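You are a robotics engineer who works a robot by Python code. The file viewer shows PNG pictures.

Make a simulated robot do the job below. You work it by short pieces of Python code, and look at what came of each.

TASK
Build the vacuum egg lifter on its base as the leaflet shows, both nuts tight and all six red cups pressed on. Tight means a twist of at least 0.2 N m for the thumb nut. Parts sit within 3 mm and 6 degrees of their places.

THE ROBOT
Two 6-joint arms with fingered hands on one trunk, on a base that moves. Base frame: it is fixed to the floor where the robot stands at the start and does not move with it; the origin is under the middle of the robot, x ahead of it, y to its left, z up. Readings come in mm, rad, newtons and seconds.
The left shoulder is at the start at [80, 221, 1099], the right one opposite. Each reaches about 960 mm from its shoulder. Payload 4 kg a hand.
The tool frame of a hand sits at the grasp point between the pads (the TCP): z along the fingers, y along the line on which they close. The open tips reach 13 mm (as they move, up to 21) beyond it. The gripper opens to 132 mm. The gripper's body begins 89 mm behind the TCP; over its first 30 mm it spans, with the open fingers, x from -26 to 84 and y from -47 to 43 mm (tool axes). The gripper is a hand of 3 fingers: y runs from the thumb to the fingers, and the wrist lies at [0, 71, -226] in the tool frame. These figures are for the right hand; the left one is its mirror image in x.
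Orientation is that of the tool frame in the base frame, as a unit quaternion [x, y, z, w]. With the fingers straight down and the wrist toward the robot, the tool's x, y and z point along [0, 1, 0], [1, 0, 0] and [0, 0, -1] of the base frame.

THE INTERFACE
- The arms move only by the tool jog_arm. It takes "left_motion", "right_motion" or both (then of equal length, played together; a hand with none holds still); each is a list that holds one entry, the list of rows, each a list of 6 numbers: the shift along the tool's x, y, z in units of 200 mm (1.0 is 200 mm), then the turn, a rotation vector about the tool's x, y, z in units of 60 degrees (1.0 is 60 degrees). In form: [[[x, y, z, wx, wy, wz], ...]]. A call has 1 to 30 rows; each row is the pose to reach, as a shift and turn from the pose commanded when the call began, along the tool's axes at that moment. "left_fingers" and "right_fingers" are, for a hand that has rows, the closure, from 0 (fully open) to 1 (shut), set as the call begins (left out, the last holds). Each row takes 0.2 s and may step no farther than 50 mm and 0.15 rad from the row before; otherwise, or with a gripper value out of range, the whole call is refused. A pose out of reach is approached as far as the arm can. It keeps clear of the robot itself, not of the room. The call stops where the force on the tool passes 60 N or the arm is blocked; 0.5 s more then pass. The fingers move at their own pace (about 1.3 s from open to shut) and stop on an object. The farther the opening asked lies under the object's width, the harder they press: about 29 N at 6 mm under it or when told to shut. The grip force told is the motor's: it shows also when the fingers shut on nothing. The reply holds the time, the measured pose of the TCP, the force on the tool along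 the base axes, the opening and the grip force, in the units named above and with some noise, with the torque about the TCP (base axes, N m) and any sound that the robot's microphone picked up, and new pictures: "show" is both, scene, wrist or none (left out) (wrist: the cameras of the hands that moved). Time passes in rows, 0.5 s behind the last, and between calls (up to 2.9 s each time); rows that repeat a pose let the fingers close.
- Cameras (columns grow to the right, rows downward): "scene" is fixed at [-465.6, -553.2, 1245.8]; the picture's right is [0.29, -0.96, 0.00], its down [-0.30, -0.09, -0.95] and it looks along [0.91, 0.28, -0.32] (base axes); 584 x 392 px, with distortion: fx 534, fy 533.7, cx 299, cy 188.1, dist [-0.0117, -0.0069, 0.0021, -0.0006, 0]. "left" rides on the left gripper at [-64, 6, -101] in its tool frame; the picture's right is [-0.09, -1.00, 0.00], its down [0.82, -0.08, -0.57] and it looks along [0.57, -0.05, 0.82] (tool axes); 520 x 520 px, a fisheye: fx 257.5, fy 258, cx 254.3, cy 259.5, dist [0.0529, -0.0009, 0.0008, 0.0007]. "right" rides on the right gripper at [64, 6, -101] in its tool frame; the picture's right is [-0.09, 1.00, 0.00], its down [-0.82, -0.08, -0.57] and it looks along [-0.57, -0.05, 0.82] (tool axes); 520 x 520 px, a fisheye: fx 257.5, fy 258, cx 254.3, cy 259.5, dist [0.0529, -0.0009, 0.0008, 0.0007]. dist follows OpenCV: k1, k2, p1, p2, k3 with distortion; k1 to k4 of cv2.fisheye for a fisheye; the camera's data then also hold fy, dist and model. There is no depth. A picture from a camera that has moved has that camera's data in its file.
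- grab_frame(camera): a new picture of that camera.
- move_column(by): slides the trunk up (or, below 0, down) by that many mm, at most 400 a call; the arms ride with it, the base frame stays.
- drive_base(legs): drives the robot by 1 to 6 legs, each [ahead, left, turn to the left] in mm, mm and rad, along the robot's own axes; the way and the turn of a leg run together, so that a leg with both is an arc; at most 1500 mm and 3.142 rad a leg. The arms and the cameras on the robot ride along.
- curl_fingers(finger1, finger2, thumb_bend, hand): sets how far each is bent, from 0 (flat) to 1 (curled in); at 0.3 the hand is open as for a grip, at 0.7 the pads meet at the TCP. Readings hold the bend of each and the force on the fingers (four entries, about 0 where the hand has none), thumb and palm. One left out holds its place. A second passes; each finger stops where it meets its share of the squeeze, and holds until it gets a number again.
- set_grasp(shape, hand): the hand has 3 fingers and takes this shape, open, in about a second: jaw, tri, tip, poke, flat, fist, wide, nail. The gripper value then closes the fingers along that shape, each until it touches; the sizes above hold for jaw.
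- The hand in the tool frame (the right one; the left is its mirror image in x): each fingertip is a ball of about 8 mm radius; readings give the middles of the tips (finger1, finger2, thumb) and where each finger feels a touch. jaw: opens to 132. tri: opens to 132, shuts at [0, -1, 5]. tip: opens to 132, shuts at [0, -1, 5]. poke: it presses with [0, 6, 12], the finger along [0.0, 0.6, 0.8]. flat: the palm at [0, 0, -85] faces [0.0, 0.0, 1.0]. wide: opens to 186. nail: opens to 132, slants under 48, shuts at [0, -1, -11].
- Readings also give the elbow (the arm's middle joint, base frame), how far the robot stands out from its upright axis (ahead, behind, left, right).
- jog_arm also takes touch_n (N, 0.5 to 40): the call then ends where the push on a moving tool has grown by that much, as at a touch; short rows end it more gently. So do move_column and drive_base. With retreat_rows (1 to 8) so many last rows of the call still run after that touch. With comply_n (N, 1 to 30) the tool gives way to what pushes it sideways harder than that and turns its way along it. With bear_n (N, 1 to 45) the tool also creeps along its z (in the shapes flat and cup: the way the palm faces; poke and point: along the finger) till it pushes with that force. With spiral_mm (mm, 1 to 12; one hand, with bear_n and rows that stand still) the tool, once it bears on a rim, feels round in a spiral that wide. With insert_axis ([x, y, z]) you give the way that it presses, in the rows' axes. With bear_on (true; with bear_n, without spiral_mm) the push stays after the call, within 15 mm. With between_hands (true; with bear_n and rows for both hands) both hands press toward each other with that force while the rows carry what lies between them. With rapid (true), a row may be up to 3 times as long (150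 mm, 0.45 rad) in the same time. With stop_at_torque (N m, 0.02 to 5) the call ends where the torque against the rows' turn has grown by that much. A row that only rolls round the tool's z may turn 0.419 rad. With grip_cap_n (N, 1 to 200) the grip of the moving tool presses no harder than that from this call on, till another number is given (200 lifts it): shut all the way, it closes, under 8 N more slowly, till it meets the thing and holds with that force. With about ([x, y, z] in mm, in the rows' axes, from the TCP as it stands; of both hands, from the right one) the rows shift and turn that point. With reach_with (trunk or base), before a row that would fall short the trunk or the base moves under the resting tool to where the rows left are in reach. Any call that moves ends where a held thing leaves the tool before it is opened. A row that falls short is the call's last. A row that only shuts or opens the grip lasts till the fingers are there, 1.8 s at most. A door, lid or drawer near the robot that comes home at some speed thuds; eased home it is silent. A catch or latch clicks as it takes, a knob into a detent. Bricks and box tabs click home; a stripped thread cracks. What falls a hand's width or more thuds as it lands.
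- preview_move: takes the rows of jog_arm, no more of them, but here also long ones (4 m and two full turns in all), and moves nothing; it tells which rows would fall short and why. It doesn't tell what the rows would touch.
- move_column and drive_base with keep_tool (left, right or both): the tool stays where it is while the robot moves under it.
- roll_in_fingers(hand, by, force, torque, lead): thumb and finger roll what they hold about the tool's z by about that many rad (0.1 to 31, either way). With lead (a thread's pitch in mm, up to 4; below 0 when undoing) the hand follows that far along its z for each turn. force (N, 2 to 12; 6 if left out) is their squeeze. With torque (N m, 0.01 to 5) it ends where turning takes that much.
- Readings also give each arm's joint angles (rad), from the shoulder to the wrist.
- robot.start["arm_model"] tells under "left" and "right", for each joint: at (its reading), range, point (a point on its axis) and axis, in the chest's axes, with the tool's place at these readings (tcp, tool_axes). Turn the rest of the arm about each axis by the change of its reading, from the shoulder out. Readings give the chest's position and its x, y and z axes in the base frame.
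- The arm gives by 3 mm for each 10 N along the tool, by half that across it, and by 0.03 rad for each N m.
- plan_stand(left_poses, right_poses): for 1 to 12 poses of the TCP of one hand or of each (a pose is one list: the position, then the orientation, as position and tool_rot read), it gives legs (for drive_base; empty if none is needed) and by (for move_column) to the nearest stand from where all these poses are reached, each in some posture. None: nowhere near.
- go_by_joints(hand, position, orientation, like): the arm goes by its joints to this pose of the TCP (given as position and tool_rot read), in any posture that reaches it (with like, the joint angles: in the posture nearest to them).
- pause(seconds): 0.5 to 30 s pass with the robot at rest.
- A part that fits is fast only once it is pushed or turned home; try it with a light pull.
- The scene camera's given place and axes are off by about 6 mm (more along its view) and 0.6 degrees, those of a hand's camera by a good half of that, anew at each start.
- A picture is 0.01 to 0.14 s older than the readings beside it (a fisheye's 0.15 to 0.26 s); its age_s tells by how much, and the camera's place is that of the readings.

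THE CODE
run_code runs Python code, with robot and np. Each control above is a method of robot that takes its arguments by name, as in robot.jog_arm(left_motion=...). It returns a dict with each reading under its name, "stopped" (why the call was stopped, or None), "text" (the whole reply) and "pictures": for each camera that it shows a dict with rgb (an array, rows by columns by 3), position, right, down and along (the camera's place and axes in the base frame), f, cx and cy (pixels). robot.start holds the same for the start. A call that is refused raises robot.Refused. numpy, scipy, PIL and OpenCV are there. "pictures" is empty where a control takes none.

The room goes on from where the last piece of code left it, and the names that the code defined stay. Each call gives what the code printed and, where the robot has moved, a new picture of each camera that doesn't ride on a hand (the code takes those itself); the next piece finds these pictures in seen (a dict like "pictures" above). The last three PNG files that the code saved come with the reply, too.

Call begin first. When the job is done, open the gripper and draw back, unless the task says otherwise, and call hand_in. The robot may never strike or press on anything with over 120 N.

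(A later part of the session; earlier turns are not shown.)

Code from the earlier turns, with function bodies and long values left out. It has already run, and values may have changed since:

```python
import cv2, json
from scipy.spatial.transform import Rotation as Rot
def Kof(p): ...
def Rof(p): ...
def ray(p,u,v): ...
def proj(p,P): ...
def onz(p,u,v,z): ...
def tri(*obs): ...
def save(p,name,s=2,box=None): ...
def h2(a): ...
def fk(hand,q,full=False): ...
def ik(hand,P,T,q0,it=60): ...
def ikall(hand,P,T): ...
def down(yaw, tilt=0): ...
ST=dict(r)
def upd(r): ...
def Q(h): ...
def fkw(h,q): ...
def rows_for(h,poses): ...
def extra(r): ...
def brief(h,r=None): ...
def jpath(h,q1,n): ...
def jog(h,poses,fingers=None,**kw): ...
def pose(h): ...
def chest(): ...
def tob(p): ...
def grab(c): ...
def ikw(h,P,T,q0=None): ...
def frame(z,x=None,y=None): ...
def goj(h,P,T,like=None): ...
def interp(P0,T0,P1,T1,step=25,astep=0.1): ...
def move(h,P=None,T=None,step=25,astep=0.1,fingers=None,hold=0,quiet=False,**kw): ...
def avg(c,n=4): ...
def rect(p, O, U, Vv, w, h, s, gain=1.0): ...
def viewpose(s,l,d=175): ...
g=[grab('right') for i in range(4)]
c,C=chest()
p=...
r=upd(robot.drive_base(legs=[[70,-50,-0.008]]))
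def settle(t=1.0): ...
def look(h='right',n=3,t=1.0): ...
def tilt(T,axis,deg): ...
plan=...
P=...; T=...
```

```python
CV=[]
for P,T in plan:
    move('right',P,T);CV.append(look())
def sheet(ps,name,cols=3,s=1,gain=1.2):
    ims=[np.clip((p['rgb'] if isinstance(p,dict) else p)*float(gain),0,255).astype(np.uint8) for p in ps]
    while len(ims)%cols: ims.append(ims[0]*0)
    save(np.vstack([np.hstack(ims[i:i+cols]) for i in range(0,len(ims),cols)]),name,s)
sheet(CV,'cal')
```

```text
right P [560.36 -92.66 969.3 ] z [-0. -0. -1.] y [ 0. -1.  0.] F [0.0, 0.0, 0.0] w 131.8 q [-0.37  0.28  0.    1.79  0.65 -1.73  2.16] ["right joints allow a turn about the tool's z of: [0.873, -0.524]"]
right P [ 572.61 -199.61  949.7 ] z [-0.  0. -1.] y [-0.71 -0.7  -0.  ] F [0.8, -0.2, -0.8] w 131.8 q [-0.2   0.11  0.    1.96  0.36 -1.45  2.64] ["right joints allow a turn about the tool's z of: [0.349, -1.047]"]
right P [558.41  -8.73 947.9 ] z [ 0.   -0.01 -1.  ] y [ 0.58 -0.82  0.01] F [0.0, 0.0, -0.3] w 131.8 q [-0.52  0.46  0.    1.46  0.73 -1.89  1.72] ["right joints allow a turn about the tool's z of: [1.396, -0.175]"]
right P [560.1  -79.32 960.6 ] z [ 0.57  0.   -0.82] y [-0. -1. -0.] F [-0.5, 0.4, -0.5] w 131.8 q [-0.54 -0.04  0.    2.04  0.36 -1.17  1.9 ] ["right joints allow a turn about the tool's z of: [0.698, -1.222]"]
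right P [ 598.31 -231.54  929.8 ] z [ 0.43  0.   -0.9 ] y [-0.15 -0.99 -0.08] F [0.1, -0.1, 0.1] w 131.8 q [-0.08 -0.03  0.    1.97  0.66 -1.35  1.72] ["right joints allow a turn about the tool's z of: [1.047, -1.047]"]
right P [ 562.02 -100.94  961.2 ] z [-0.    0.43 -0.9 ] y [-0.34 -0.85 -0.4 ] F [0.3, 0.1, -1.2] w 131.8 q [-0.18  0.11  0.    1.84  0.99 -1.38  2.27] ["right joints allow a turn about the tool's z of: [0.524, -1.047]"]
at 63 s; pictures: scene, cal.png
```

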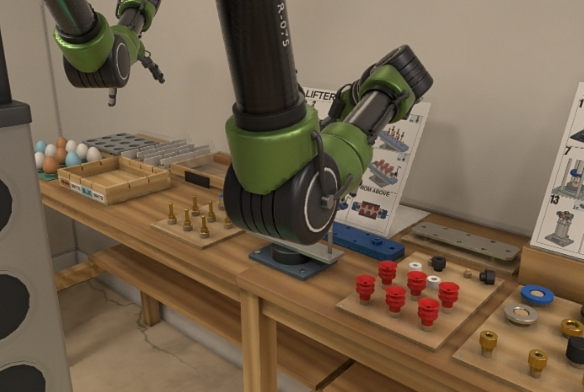

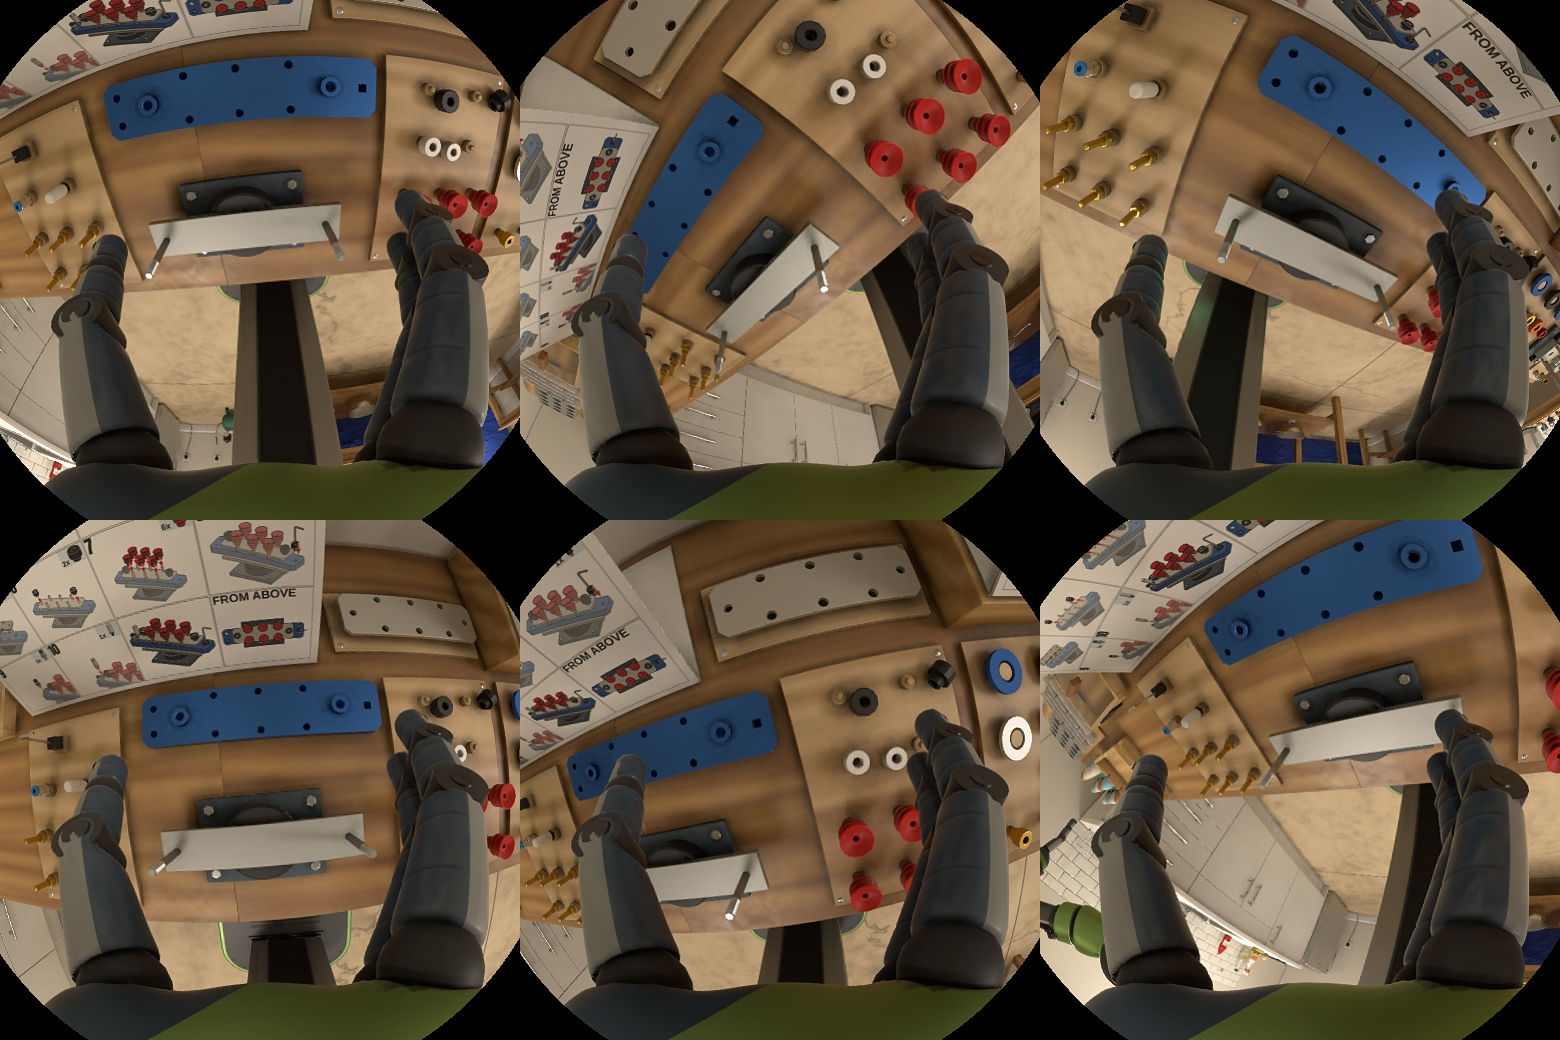

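```python
from scipy.optimize import least_squares
from scipy import ndimage as ndi
b0=[(116,98),(122,126),(183,76),(189,119),(235,68),(239,112),(289,64),(291,109),(362,88)]
b3=[(154,702),(154,730),(214,695),(215,733),(258,691),(260,730),(303,688),(305,726),(367,705)]
PT=[tri((CV[0],*a),(CV[3],b[0],b[1]-520))[0] for a,b in zip(b0,b3)]
g4=[(728,608),(760,577),(772,615),(809,564),(823,601),(857,556),(873,593),(902,570)]
g3=[(353,612),(379,601),(386,626),(410,602),(419,630),(437,605),(449,633),(465,623)]
PT+=[tri((CV[4],a[0]-520,a[1]-520),(CV[3],b[0],b[1]-520))[0] for a,b in zip(g4,g3)]
PT=np.array(PT);print(PT)
def top(p,c,half,s=6,gain=1.0):
    # top view round c (at height c[2]); up = +a, right = -l
    return rect(p,np.array(c,float)+[half,half,0],[0,-1,0],[-1,0,0],2*half,2*half,s,gain)
def darkhole(p,c,half=9,s=5,rexp=3.5):
    uv=proj(p,c)[0]
    if np.hypot(uv[0]-254,uv[1]-259)>295 or uv.min()<8 or uv.max()>511: return None
    g=top(p,c,half,s).astype(float).sum(2)
    bg=np.median(g);gs=ndi.gaussian_filter(g,s*.7)
    if gs.min()>0.55*bg: return None
    ring=np.r_[g[0],g[-1],g[:,0],g[:,-1]]
    m=g<(bg*0.62+gs.min()*0.38)
    lab,n=ndi.label(m);k=lab[np.unravel_index(np.argmin(gs),gs.shape)]
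    if k==0: return None
    mm=ndi.binary_fill_holes(lab==k)
    if mm[0].any() or mm[-1].any() or mm[:,0].any() or mm[:,-1].any(): return None
    j,i=ndi.center_of_mass(mm);rad=np.sqrt(mm.sum()/np.pi)/s
    if not(0.6*rexp<rad<1.6*rexp): return None
    return np.array(c,float)+[half-j/s,half-i/s,0],rad
OB=[]
for vi,p in enumerate(CV):
    for k,c in enumerate(PT):
        d=darkhole(p,c)
        if d: OB.append((vi,k,proj(p,d[0])[0],d[1]))
print(len(OB),np.bincount([o[1] for o in OB]),[round(o[3],1) for o in OB])
def corr(p,x):
    p=dict(p);R=Rof(p);p['position']=p['position']+R@x[:3];R=R@Rot.from_rotvec(x[3:6]/1000).as_matrix()
    p['right'],p['down'],p['along']=R.T;return p
def res(x):
    ps=[corr(p,x) for p in CV];X=x[6:].reshape(-1,3)
    return np.r_[np.concatenate([proj(ps[v],X[k])[0]-uv for v,k,uv,_ in OB]),x[:6]*0.01,(X-PT).ravel()*0.001]
x0=np.r_[np.zeros(6),PT.ravel()]
sol=least_squares(res,x0,loss='soft_l1',f_scale=0.3)
print(sol.x[:6],np.sqrt(np.mean(sol.fun[:2*len(OB)]**2)));print(sol.x[6:].reshape(-1,3))
cov=np.linalg.inv(sol.jac.T@sol.jac)*0.2**2;print(np.sqrt(np.diag(cov))[:6])
pc=corr(CV[0],sol.x);P,T=CV[0]['pose'];print(T.T@(pc['position']-P),np.round(T.T@Rof(pc),4))
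```

```text
[[ 649.16   35.26  814.32]
 [ 619.89   42.34  800.99]
 [ 657.33  -28.94  786.3 ]
 [ 611.42  -27.07  783.24]
 [ 657.46  -81.64  783.58]
 [ 611.12  -80.16  777.08]
 [ 657.24 -135.54  783.29]
 [ 610.35 -133.62  784.49]
 [ 632.44 -212.17  784.35]
 [ 747.45 -206.51  809.94]
 [ 766.7  -244.78  813.71]
 [ 726.08 -245.33  812.17]
 [ 771.84 -294.25  810.17]
 [ 728.32 -295.88  808.72]
 [ 778.67 -347.02  802.31]
 [ 728.45 -345.91  809.36]
 [ 752.44 -387.19  806.55]]
46 [1 3 5 3 3 3 3 3 3 4 2 3 2 3 1 2 2] [np.float64(4.1), np.float64(4.2), np.float64(4.3), np.float64(4.4), np.float64(4.3), np.float64(4.3), np.float64(4.4), np.float64(4.3), np.float64(5.1), np.float64(3.0), np.float64(4.3), np.float64(4.8), np.float64(4.1), np.float64(4.4), np.float64(4.5), np.float64(4.9), np.float64(4.4), np.float64(4.4), np.float64(4.4), np.float64(4.3), np.float64(4.4), np.float64(4.3), np.float64(5.1), np.float64(4.3), np.float64(4.6), np.float64(4.6), np.float64(4.6), np.float64(4.7), np.float64(4.7), np.float64(4.6), np.float64(4.3), np.float64(4.3), np.float64(4.8), np.float64(4.7), np.float64(4.9), np.float64(4.9), np.float64(5.1), np.float64(4.8), np.float64(4.5), np.float64(4.4), np.float64(4.4), np.float64(4.4), np.float64(4.5), np.float64(4.4), np.float64(4.4), np.float64(5.1)]
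[-2.13  0.9   9.13  2.29  4.99 -4.63] 0.31892369576622487
[[ 642.08   34.2   813.1 ]
 [ 614.16   42.77  795.83]
 [ 650.45  -30.03  796.2 ]
 [ 606.64  -29.66  796.27]
 [ 649.96  -79.76  796.96]
 [ 606.34  -79.58  796.81]
 [ 649.76 -129.34  796.74]
 [ 606.08 -129.12  796.5 ]
 [ 627.47 -201.81  796.94]
 [ 745.15 -203.46  804.08]
 [ 768.97 -240.51  803.27]
 [ 724.95 -241.93  802.69]
 [ 770.26 -290.52  803.55]
 [ 725.59 -291.43  804.16]
 [ 775.53 -342.78  798.37]
 [ 727.74 -341.9   803.23]
 [ 751.02 -379.58  803.14]]
[0.45 0.6  0.42 2.13 1.18 0.94]
[ 58.24   1.26 -93.09] [[-0.09 -0.82 -0.57]
 [ 1.   -0.07 -0.05]
 [-0.   -0.57  0.82]]
at 63 s; pictures: none, as the robot has not moved
```

```python
xc=sol.x[:6].copy();PT=sol.x[6:].reshape(-1,3).copy()
PT[0]=[642.3,43,796.6];PT[1]=[614.2,42.8,796.6];PT[14]=[771,-340.5,803.5];PT[15]=[726.3,-341.5,803.5]
for it in range(2):
    OB=[]
    for vi,p in enumerate(CV):
        pc=corr(p,xc)
        for k,c in enumerate(PT):
            d=darkhole(pc,c,rexp=4.2)
            if d and np.linalg.norm(d[0]-c)<3.5: OB.append((vi,k,proj(pc,d[0])[0],d[1]))
    sol=least_squares(res,np.r_[xc,PT.ravel()],loss='soft_l1',f_scale=0.3)
    xc=sol.x[:6].copy();PT=sol.x[6:].reshape(-1,3).copy()
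    print(len(OB),np.bincount([o[1] for o in OB]),xc,np.sqrt(np.mean(sol.fun[:2*len(OB)]**2)))
print(PT)
f=sol.fun[:2*len(OB)].reshape(-1,2)
for v in range(6): 
    m=np.array([o[0]==v for o in OB]);print(v,m.sum(),f[m].mean(0),f[m].std(0))
cov=np.linalg.inv(sol.jac.T@sol.jac)*0.2**2;print(np.sqrt(np.diag(cov))[:6])
pc=corr(CV[0],sol.x);P,T=CV[0]['pose'];print(T.T@(pc['position']-P),np.round(T.T@Rof(pc),4))
sheet([rect(corr(p,xc),[680,70,797],[0,-1,0],[-1,0,0],310,100,2.4) for p in CV],'a',2,1,1.6)
```

```text
70 [5 5 5 5 6 6 6 6 5 4 2 4 2 3 2 2 2] [-2.02  1.07  8.35  3.77  4.54 -4.77] 0.29802752234857394
70 [5 5 5 5 6 6 6 6 5 4 2 4 2 3 2 2 2] [-2.03  1.05  8.34  3.66  4.56 -4.78] 0.29781516245482564
[[ 644.65   43.28  795.63]
 [ 614.68   43.28  795.66]
 [ 651.16  -29.9   796.08]
 [ 607.27  -29.63  795.3 ]
 [ 650.94  -79.9   795.75]
 [ 606.94  -79.75  795.51]
 [ 650.7  -129.93  795.64]
 [ 606.69 -129.72  795.43]
 [ 628.44 -203.17  794.35]
 [ 745.99 -203.72  804.13]
 [ 769.38 -240.68  804.1 ]
 [ 725.16 -242.29  803.8 ]
 [ 770.64 -290.71  804.41]
 [ 726.28 -291.8   804.32]
 [ 772.17 -340.84  804.43]
 [ 728.11 -342.15  803.97]
 [ 751.45 -379.91  803.83]]
0 9 [ 0.33 -0.05] [0.1 0.1]
1 8 [-0.3   0.69] [0.05 0.29]
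2 11 [-0.41 -0.  ] [0.26 0.13]
3 17 [ 0.02 -0.11] [0.14 0.17]
4 16 [ 0.07 -0.  ] [0.21 0.13]
5 9 [ 0.17 -0.09] [0.13 0.27]
[0.32 0.43 0.19 1.56 0.86 0.62]
[ 58.55   1.39 -93.82] [[-0.09 -0.82 -0.57]
 [ 1.   -0.07 -0.05]
 [-0.   -0.57  0.82]]
at 63 s; pictures: a.png
```

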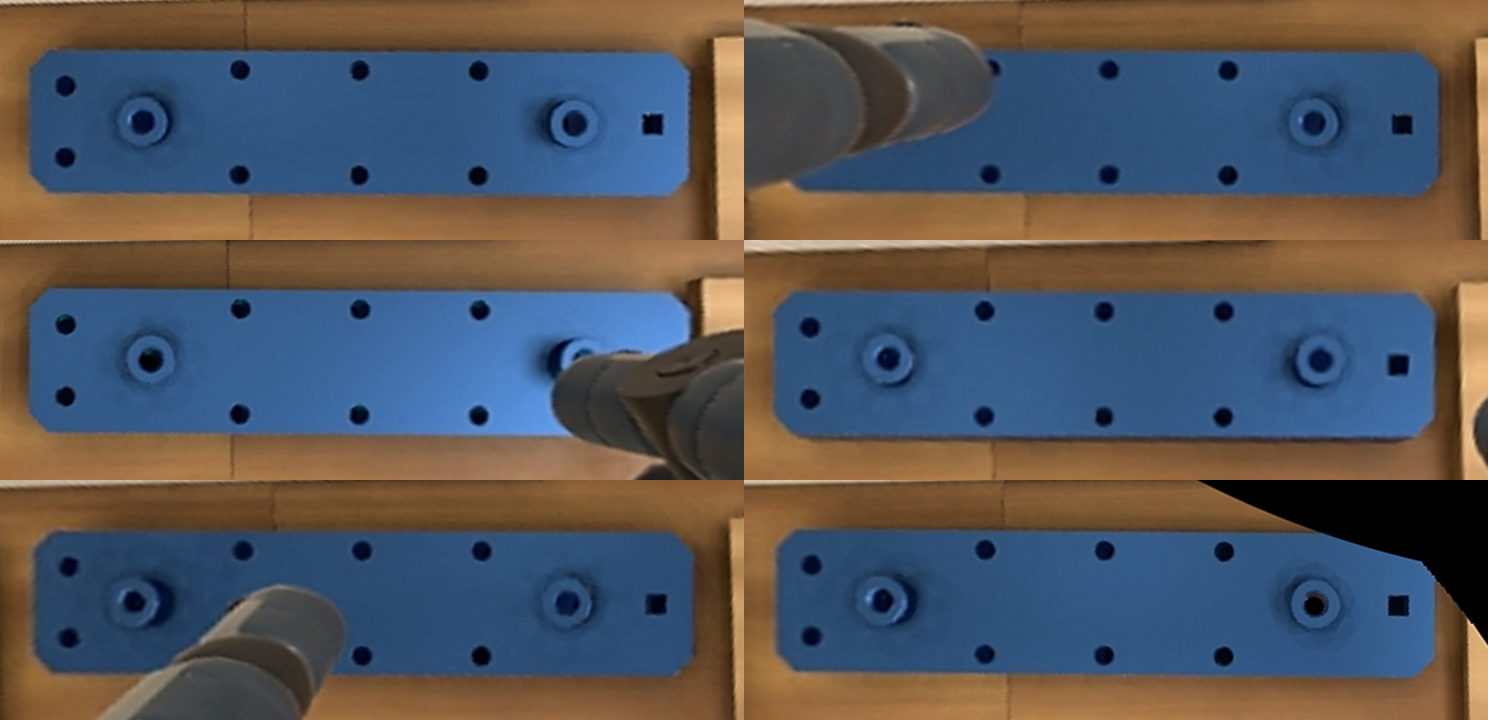

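```python
def overlay(p,circles=[],s=3,box=None,gain=1.4,lines=[]):
    im=np.clip(p['rgb']*float(gain),0,255).astype(np.uint8)
    box=box or (0,0,im.shape[1],im.shape[0])
    im=im[box[1]:box[3],box[0]:box[2]];im=cv2.resize(im,None,fx=s,fy=s,interpolation=cv2.INTER_CUBIC)
    def px(X): return (((proj(p,X)-box[:2]+0.5)*s-0.5)*16).round().astype(np.int32)
    for c in circles:
        C0,rad,n,col=c
        n=np.array(C0)-p['position'] if n is None else np.array(n,float);n=n/np.linalg.norm(n)
        u=np.cross(n,[0.3,0.5,0.8]);u/=np.linalg.norm(u);v=np.cross(n,u);t=np.linspace(0,2*np.pi,40)[:,None]
        cv2.polylines(im,[px(np.array(C0)+rad*(np.cos(t)*u+np.sin(t)*v))],True,col,1,cv2.LINE_AA,4)
    for pts,col in lines:
        pts=np.array(pts,float);d=np.vstack([np.linspace(pts[i],pts[i+1],10) for i in range(len(pts)-1)])
        cv2.polylines(im,[px(d)],False,col,1,cv2.LINE_AA,4)
    return im
def tips(h='right'):
    P,T=pose(h);return P+np.array(ST[h+'_fingertips'])@T.T
G=(0,255,0);RD=(255,0,0);YL=(255,255,0);CY=(0,255,255)
move('right',[540,-150,980],down(270),quiet=True)
ims=[]
for sh,f in (('jaw',0.75),('tri',0.8),('tip',0.8),('nail',0.8)):
    upd(robot.set_grasp(shape=sh,hand='right'));move('right',fingers=f,hold=4,quiet=True);p=look()
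    print(sh,ST['right_width'],ST['right_fingertips'],ST['right_bend'])
    box=(150,150,390,330)
    ims.append(overlay(corr(p,xc),[(t,8,None,G) for t in tips()],3,box))
    if sh=='jaw': ims.append(overlay(p,[(t,8,None,RD) for t in tips()],3,box))
sheet(ims,'a',2,1,1)
```

```text
jaw 31.8 [[11.6, 24.0, 4.1], [-12.4, 24.1, 5.1], [0.0, -25.6, 4.2]] [0.6, 0.6, 0.61]
tri 26.9 [[11.8, 21.3, 4.8], [-11.2, 21.3, 5.1], [-0.1, -22.6, 3.6]] [0.62, 0.62, 0.62]
tip 26.7 [[12.2, 20.4, 4.6], [-11.1, 20.6, 4.9], [0.1, -21.3, 3.8]] [0.62, 0.62, 0.62]
nail 25.1 [[11.8, 20.9, -9.8], [-11.5, 20.9, -9.9], [-1.1, -22.8, -12.5]] [0.67, 0.67, 0.48]
at 84 s; pictures: scene, a.png
```

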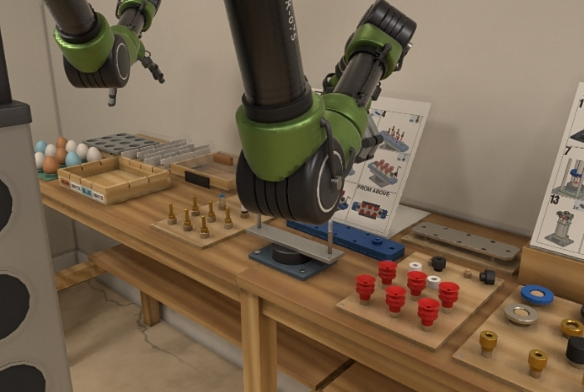

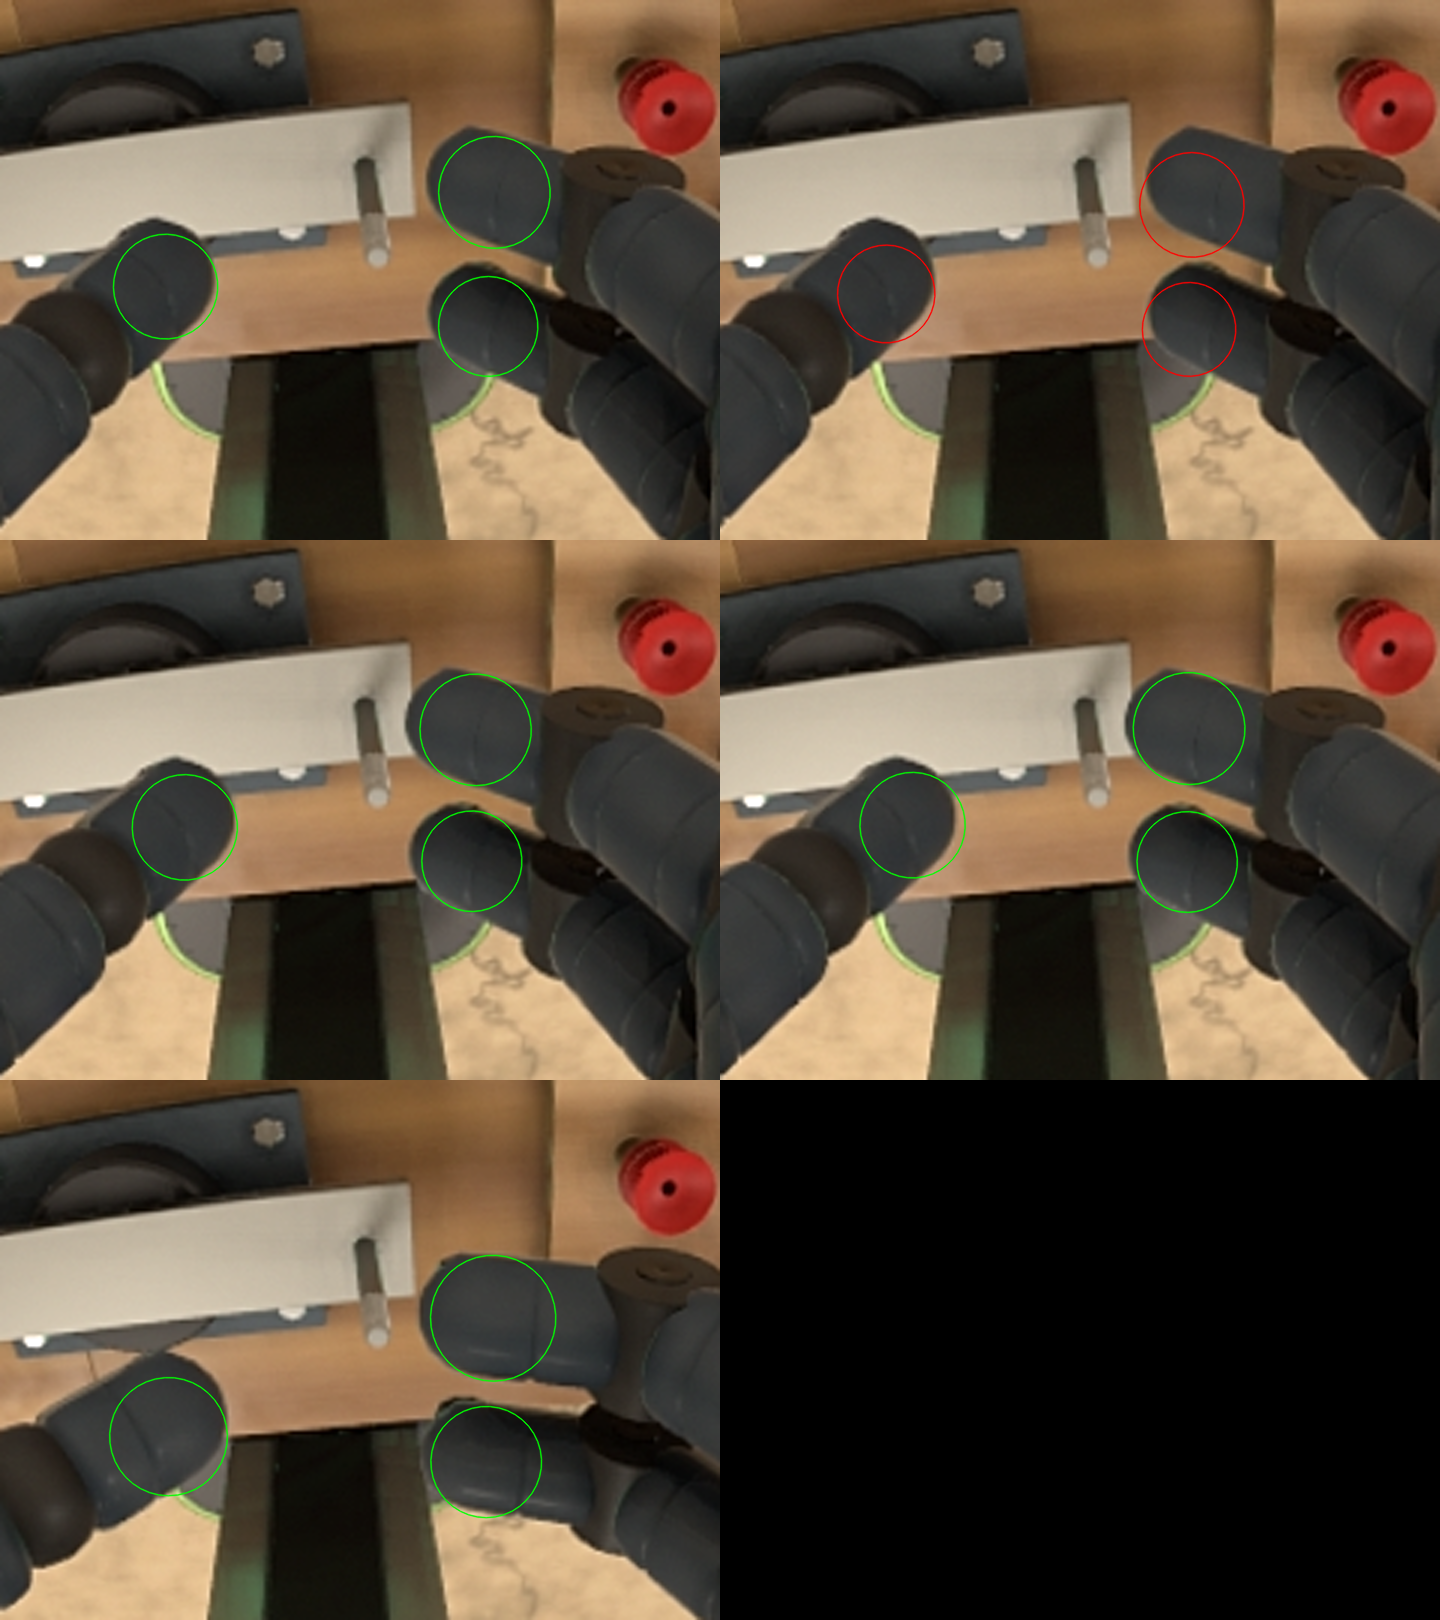

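```python
XC={'right':xc.copy(),'left':np.zeros(6),'scene':np.zeros(6)}
def rawgrab(c):
    p=tob(robot.grab_frame(camera=c)['pictures'][c])
    if c!='scene': p['pose']=pose(c)
    return p
def grab(c): return corr(rawgrab(c),XC[c])
CVc=[corr(p,xc) for p in CV]
upd(robot.set_grasp(shape='jaw',hand='right'))
move('right',[580,-330,900],down(250),fingers=0);A1=look()
move('right',[540,-350,900],tilt(down(265),[0,1,0],-50));A2=look()
save(A1['rgb'],'a',2);save(A2['rgb'],'b',2)
```

```text
right P [ 580.54 -333.5   898.9 ] z [ 0. -0. -1.] y [-0.34 -0.94  0.  ] F [0.3, 0.2, 0.0] w 131.2 q [ 0.16  0.15  0.    1.75  0.69 -1.7   1.92] ["right joints allow a turn about the tool's z of: [1.047, -0.524]"]
right P [ 541.02 -347.19  901.2 ] z [ 0.77 -0.   -0.64] y [-0.06 -1.   -0.06] F [-0.1, 0.0, -0.7] w 131.2 q [ 0.36 -0.36  0.    2.01  1.04 -1.24  0.82] ["right joints allow a turn about the tool's z of: [0.175, -4.538]"]
at 92 s; pictures: scene, a.png, b.png
```

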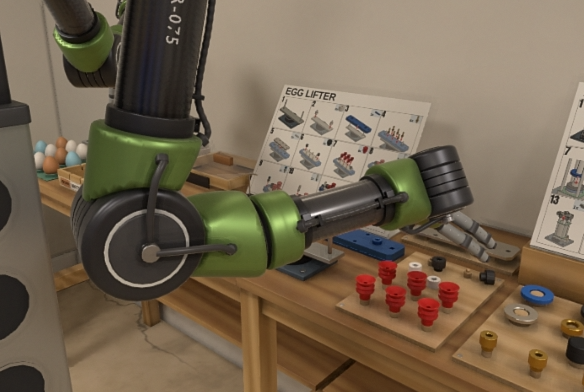

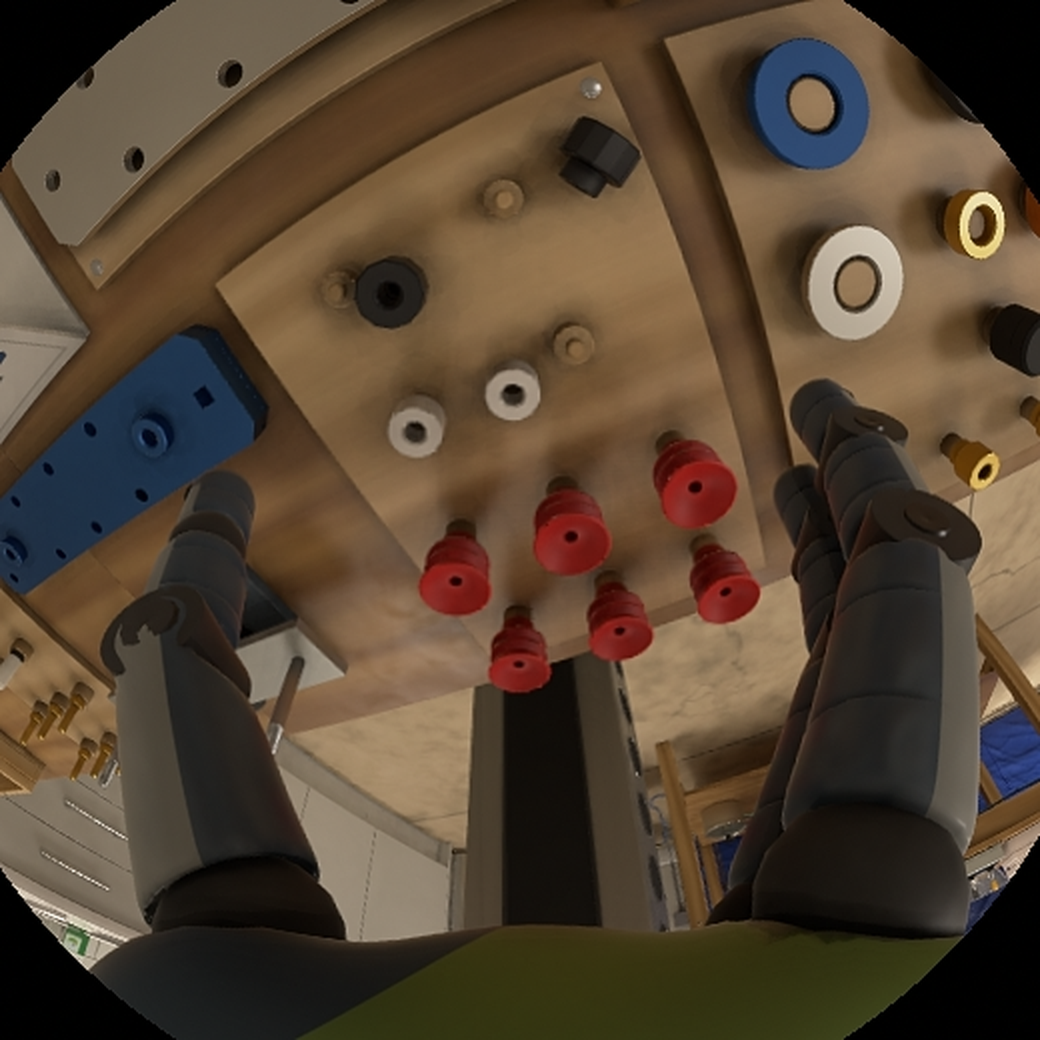

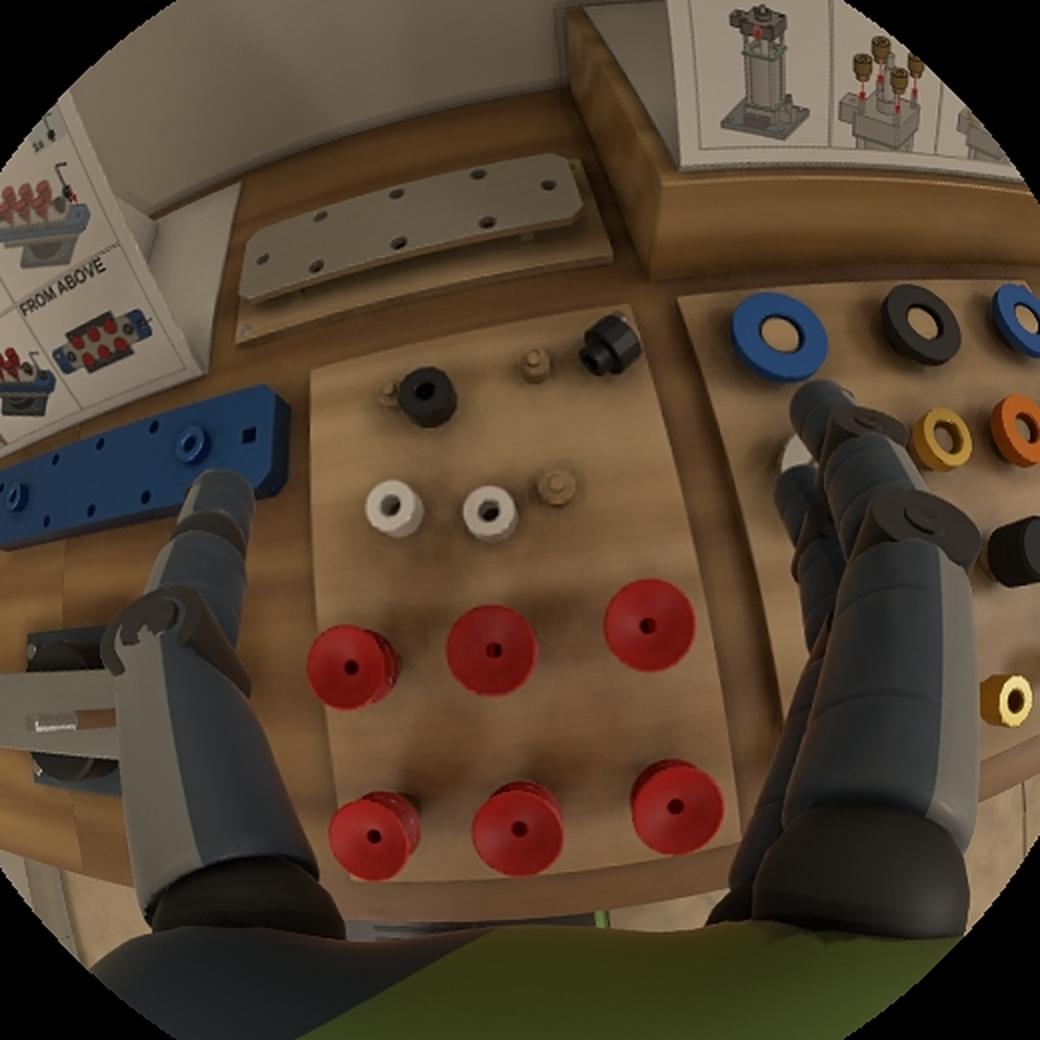

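```python
def t2(*obs): 
    X,e=tri(*[(p,h2(u),h2(v)) for p,u,v in obs]);return X,e
for n,a,b in [('spacerL',(416,432),(391,503)),('spacerR',(513,395),(489,511)),('nut1',(390,294),(423,390)),('peg nut2',(505,199),(537,357)),('peg sp',(576,348),(560,486)),('screw',(591,88),(620,318)),('tray BL',(217,286),(311,370)),('tray BR',(601,63),(630,304)),
  ('cupB1',(455,581),(351,667)),('cupB2',(570,537),(494,650)),('cupB3',(695,487),(648,626)),('cupF1',(519,664),(374,836)),('cupF2',(619,631),(519,829)),('cupF3',(724,591),(676,806))]:
    print(n,*t2((A1,*a),(A2,*b)))
def vcam(p,c,half,s=8,gain=1.5,up=(0,0,1)):
    # virtual pinhole view centred on c; scale s px/mm at c
    c=np.array(c,float);d=c-p['position'];d/=np.linalg.norm(d)
    U=np.cross(d,up);U/=np.linalg.norm(U);Vv=np.cross(d,U)
    return rect(p,c-half*U-half*Vv,U,Vv,2*half,2*half,s,gain)
S2=avg('scene',6)
sheet([vcam(A1,[620,-385,795],30),vcam(A2,[620,-385,795],30),vcam(S2,[620,-385,795],30),vcam(A1,[610,-300,795],30),vcam(A2,[610,-300,795],30),vcam(S2,[610,-300,795],30)],'a',3,1,1.2)
```

```text
spacerL [ 573.24 -287.89  811.81] [0.4, 0.4]
spacerR [ 566.91 -326.74  800.63] [0.5, 0.5]
nut1 [ 623.95 -304.94  810.64] [0.2, 0.2]
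peg nut2 [ 635.46 -355.83  803.24] [1.2, 1.2]
peg sp [ 573.88 -357.14  798.5 ] [1.0, 1.0]
screw [ 661.17 -400.92  788.29] [0.9, 0.9]
tray BL [ 663.12 -237.21  790.7 ] [0.0, 0.0]
tray BR [ 668.41 -407.72  789.37] [0.9, 0.9]
cupB1 [ 507.83 -271.23  823.15] [0.5, 0.5]
cupB2 [ 509.24 -326.08  823.46] [0.7, 0.7]
cupB3 [ 510.44 -380.87  823.17] [0.7, 0.7]
cupF1 [ 442.73 -272.95  822.23] [0.4, 0.4]
cupF2 [ 444.1  -327.53  822.44] [0.6, 0.6]
cupF3 [ 445.57 -382.49  821.96] [1.1, 1.1]
at 92 s; pictures: a.png
```

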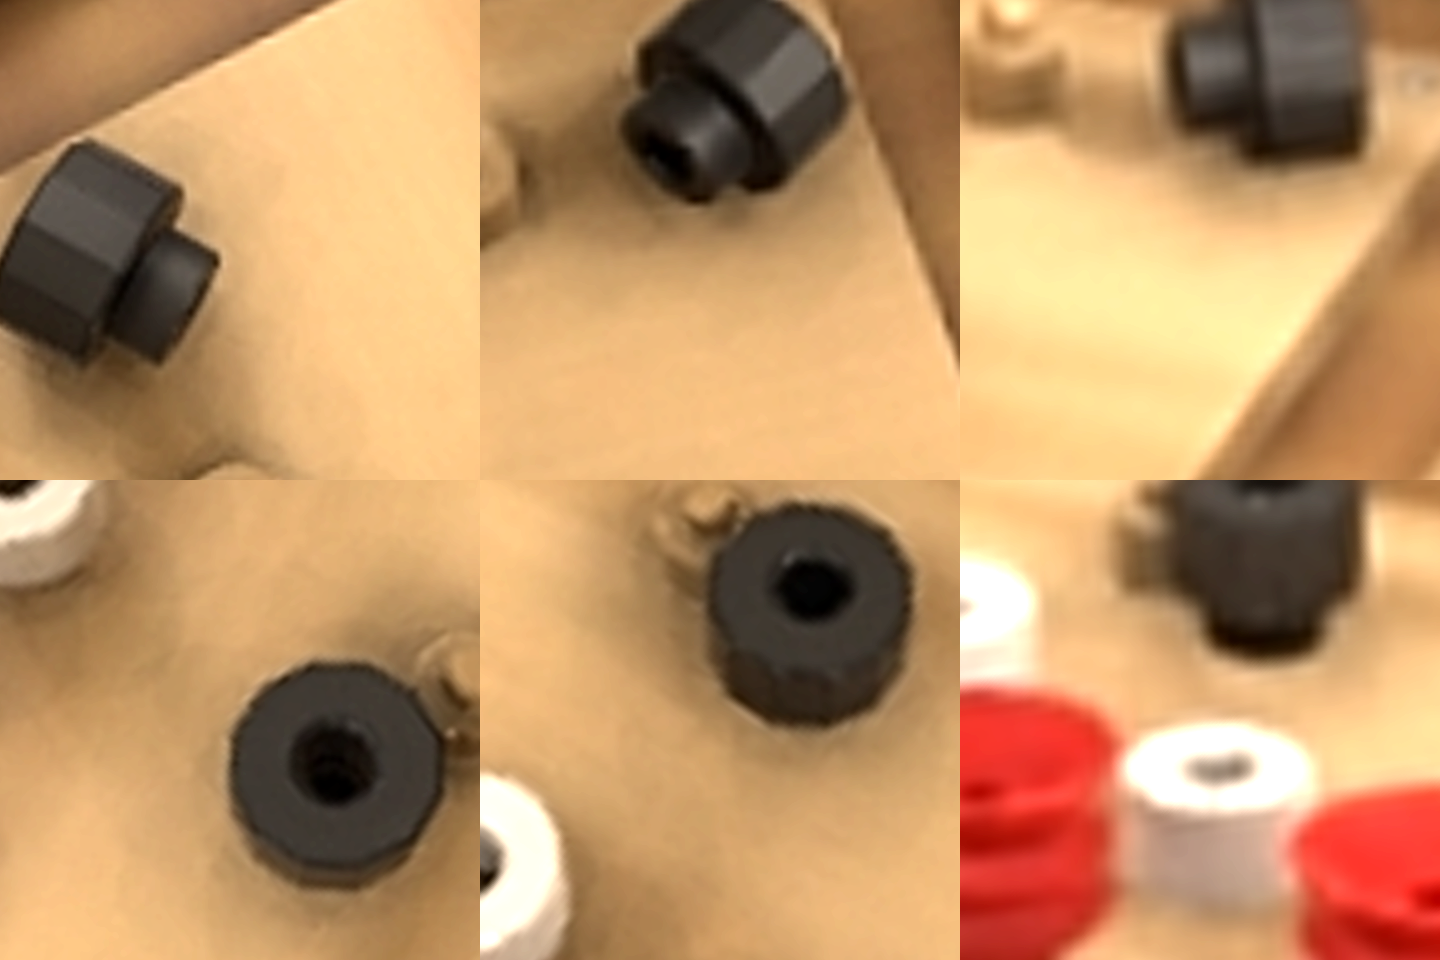

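```python
move('right',[520,-300,950],down(265),quiet=True)
BV=[]
for P,T in [([470,-165,925],down(250)),([450,-70,935],down(270)),([480,15,925],down(290)),([530,-80,930],down(270))]:
    move('right',P,T);BV.append(look())
sheet(BV,'a',2,1.5)
```

```text
right P [ 469.78 -164.14  920.7 ] z [ 0.   -0.01 -1.  ] y [-0.34 -0.94  0.  ] F [0.2, 0.3, 0.3] w 131.2 q [-0.31 -0.1   0.    2.1   0.52 -1.53  2.35] ["right joints allow a turn about the tool's z of: [0.524, -0.698]"]
right P [448.49 -69.03 937.4 ] z [-0. -0. -1.] y [-0. -1.  0.] F [-0.1, 2.0, 0.0] w 131.2 q [-0.54  0.02  0.    2.02  0.58 -1.62  2.27] ["right joints allow a turn about the tool's z of: [0.698, -0.698]"]
right P [479.49  15.93 928.7 ] z [-0.  0. -1.] y [ 0.35 -0.94 -0.  ] F [0.0, -0.6, -0.2] w 131.2 q [-0.64  0.26  0.    1.68  0.67 -1.68  2.03] ["right joints allow a turn about the tool's z of: [0.873, -0.524]"]
right P [532.72 -81.17 928.3 ] z [ 0.  0. -1.] y [-0. -1. -0.] F [0.9, -0.2, -0.3] w 131.2 q [-0.42  0.19  0.    1.79  0.62 -1.62  2.15] ["right joints allow a turn about the tool's z of: [0.873, -0.698]"]
at 104 s; pictures: scene, a.png
```

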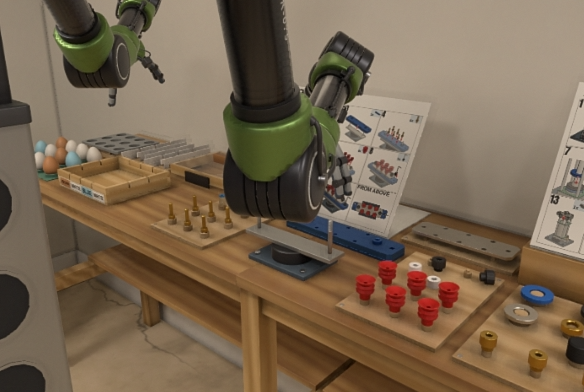

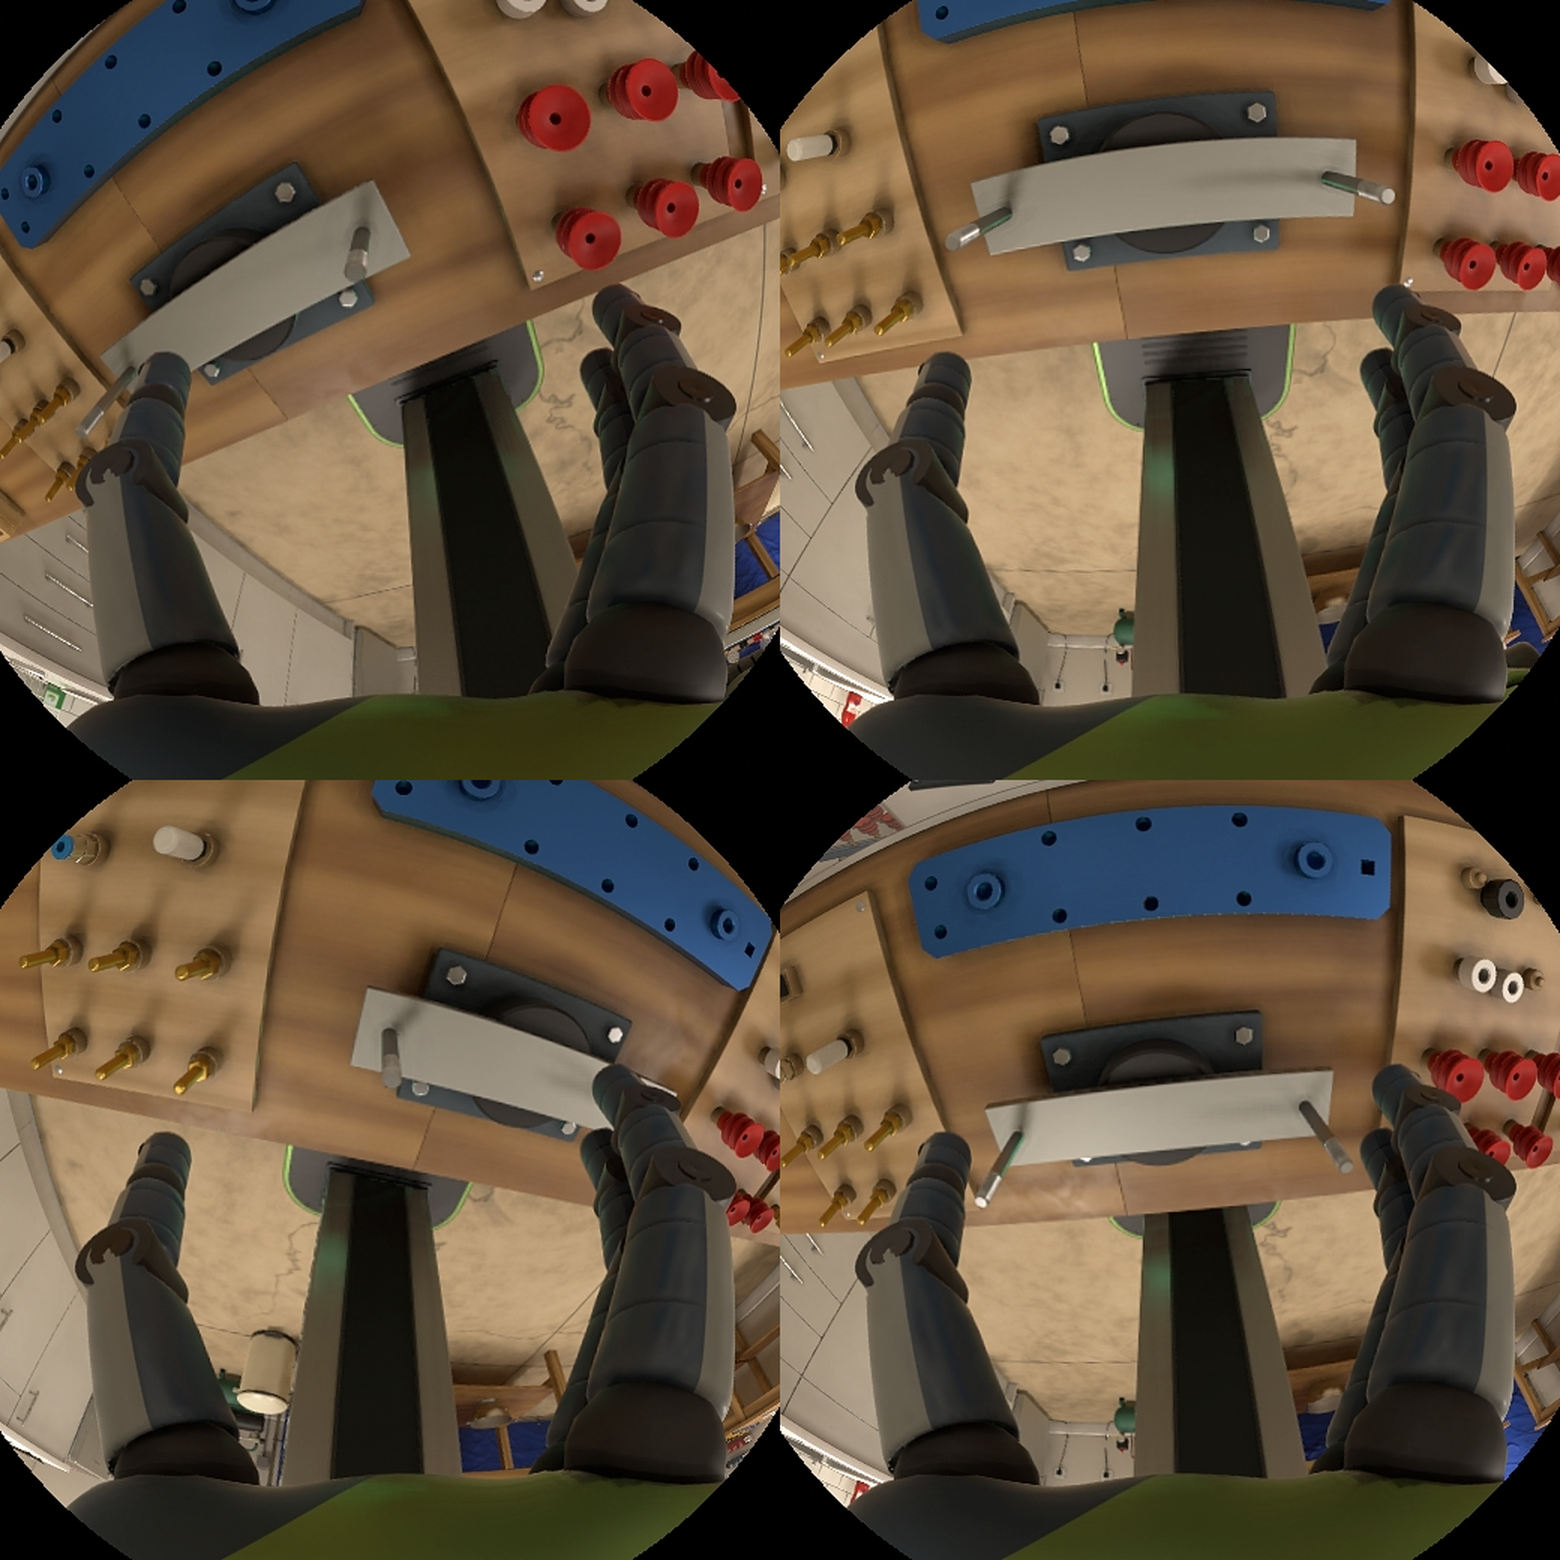

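```python
def sh(u,v,s=1.5,cols=2,ps=None):
    W=520*s;i=int(v//W)*cols+int(u//W);return (ps[i],(u%W+.5)/s-.5,(v%W+.5)/s-.5)
def ts(ps,*uv,s=1.5,cols=2): return tri(*[sh(u,v,s,cols,ps) for u,v in uv])
SR,e=ts(BV,(355,272),(1388,196),(1346,1166));print(SR,e)
SL,e=ts(BV,(953,242),(391,1081),(982,1201),(84,433));print(SL,e)
print(np.linalg.norm(SR-SL))
for n,uv in [('bar back R',[(374,180),(1356,139),(1333,1070)]),('bar front R',[(410,256),(1354,215)]),('bar back L',[(971,183),(367,987),(986,1108)]),('bar front L',[(991,254),(351,1065)]),('bolt',[(286,192),(1257,112),(1244,1036),(615,1035)]),('tray corner',[(530,288),(1400,290)])]:
    print(n,*ts(BV,*uv))
def ovc(p,c,half,circles=[],lines=[],s=8,gain=1.5):
    # zoomed raw crop round 3D point c with overlay
    u,v=proj(p,c)[0];k=np.linalg.norm(np.array(c)-p['position']);hp=max(6,int(half*p['f']/k))
    pad=200;q=dict(p);q['rgb']=np.pad(p['rgb'],((pad,pad),(pad,pad),(0,0)));q['cx']=p['cx']+pad;q['cy']=p['cy']+pad
    u=int(np.clip(u,-50,600))+pad;v=int(np.clip(v,-50,560))+pad;hp=min(hp,120)
    sz=int(2*half*s)
    return overlay(q,circles,sz/(2*hp),(u-hp,v-hp,u+hp,v+hp),gain,lines)[:sz,:sz]
Z=[0,0,1]
def cyl(c,r,z0,z1,col=G): return [([c[0],c[1],z0],r,Z,col),([c[0],c[1],z1],r,Z,col)]
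sheet([ovc(p,c-[0,0,25],32,cyl(c,4,820,c[2]),s=6) for c in (SR,SL) for p in BV],'a',4,1,1)
```

```text
[ 489.12 -161.29  882.75] [0.5, 0.2, 0.7]
[483.71  16.74 881.56] [1.0, 0.3, 0.9, 1.0]
178.12188083859408
bar back R [ 511.45 -178.07  816.67] [0.6, 0.7, 0.9]
bar front R [ 468.94 -178.83  818.27] [0.2, 0.2]
bar back L [505.81  34.13 817.1 ] [0.4, 0.3, 0.6]
bar front L [462.95  32.11 818.32] [0.4, 0.4]
bolt [ 525.92 -129.27  787.89] [0.9, 0.7, 1.2, 0.2]
tray corner [ 408.46 -242.06  783.28] [0.1, 0.1]
at 104 s; pictures: a.png
```

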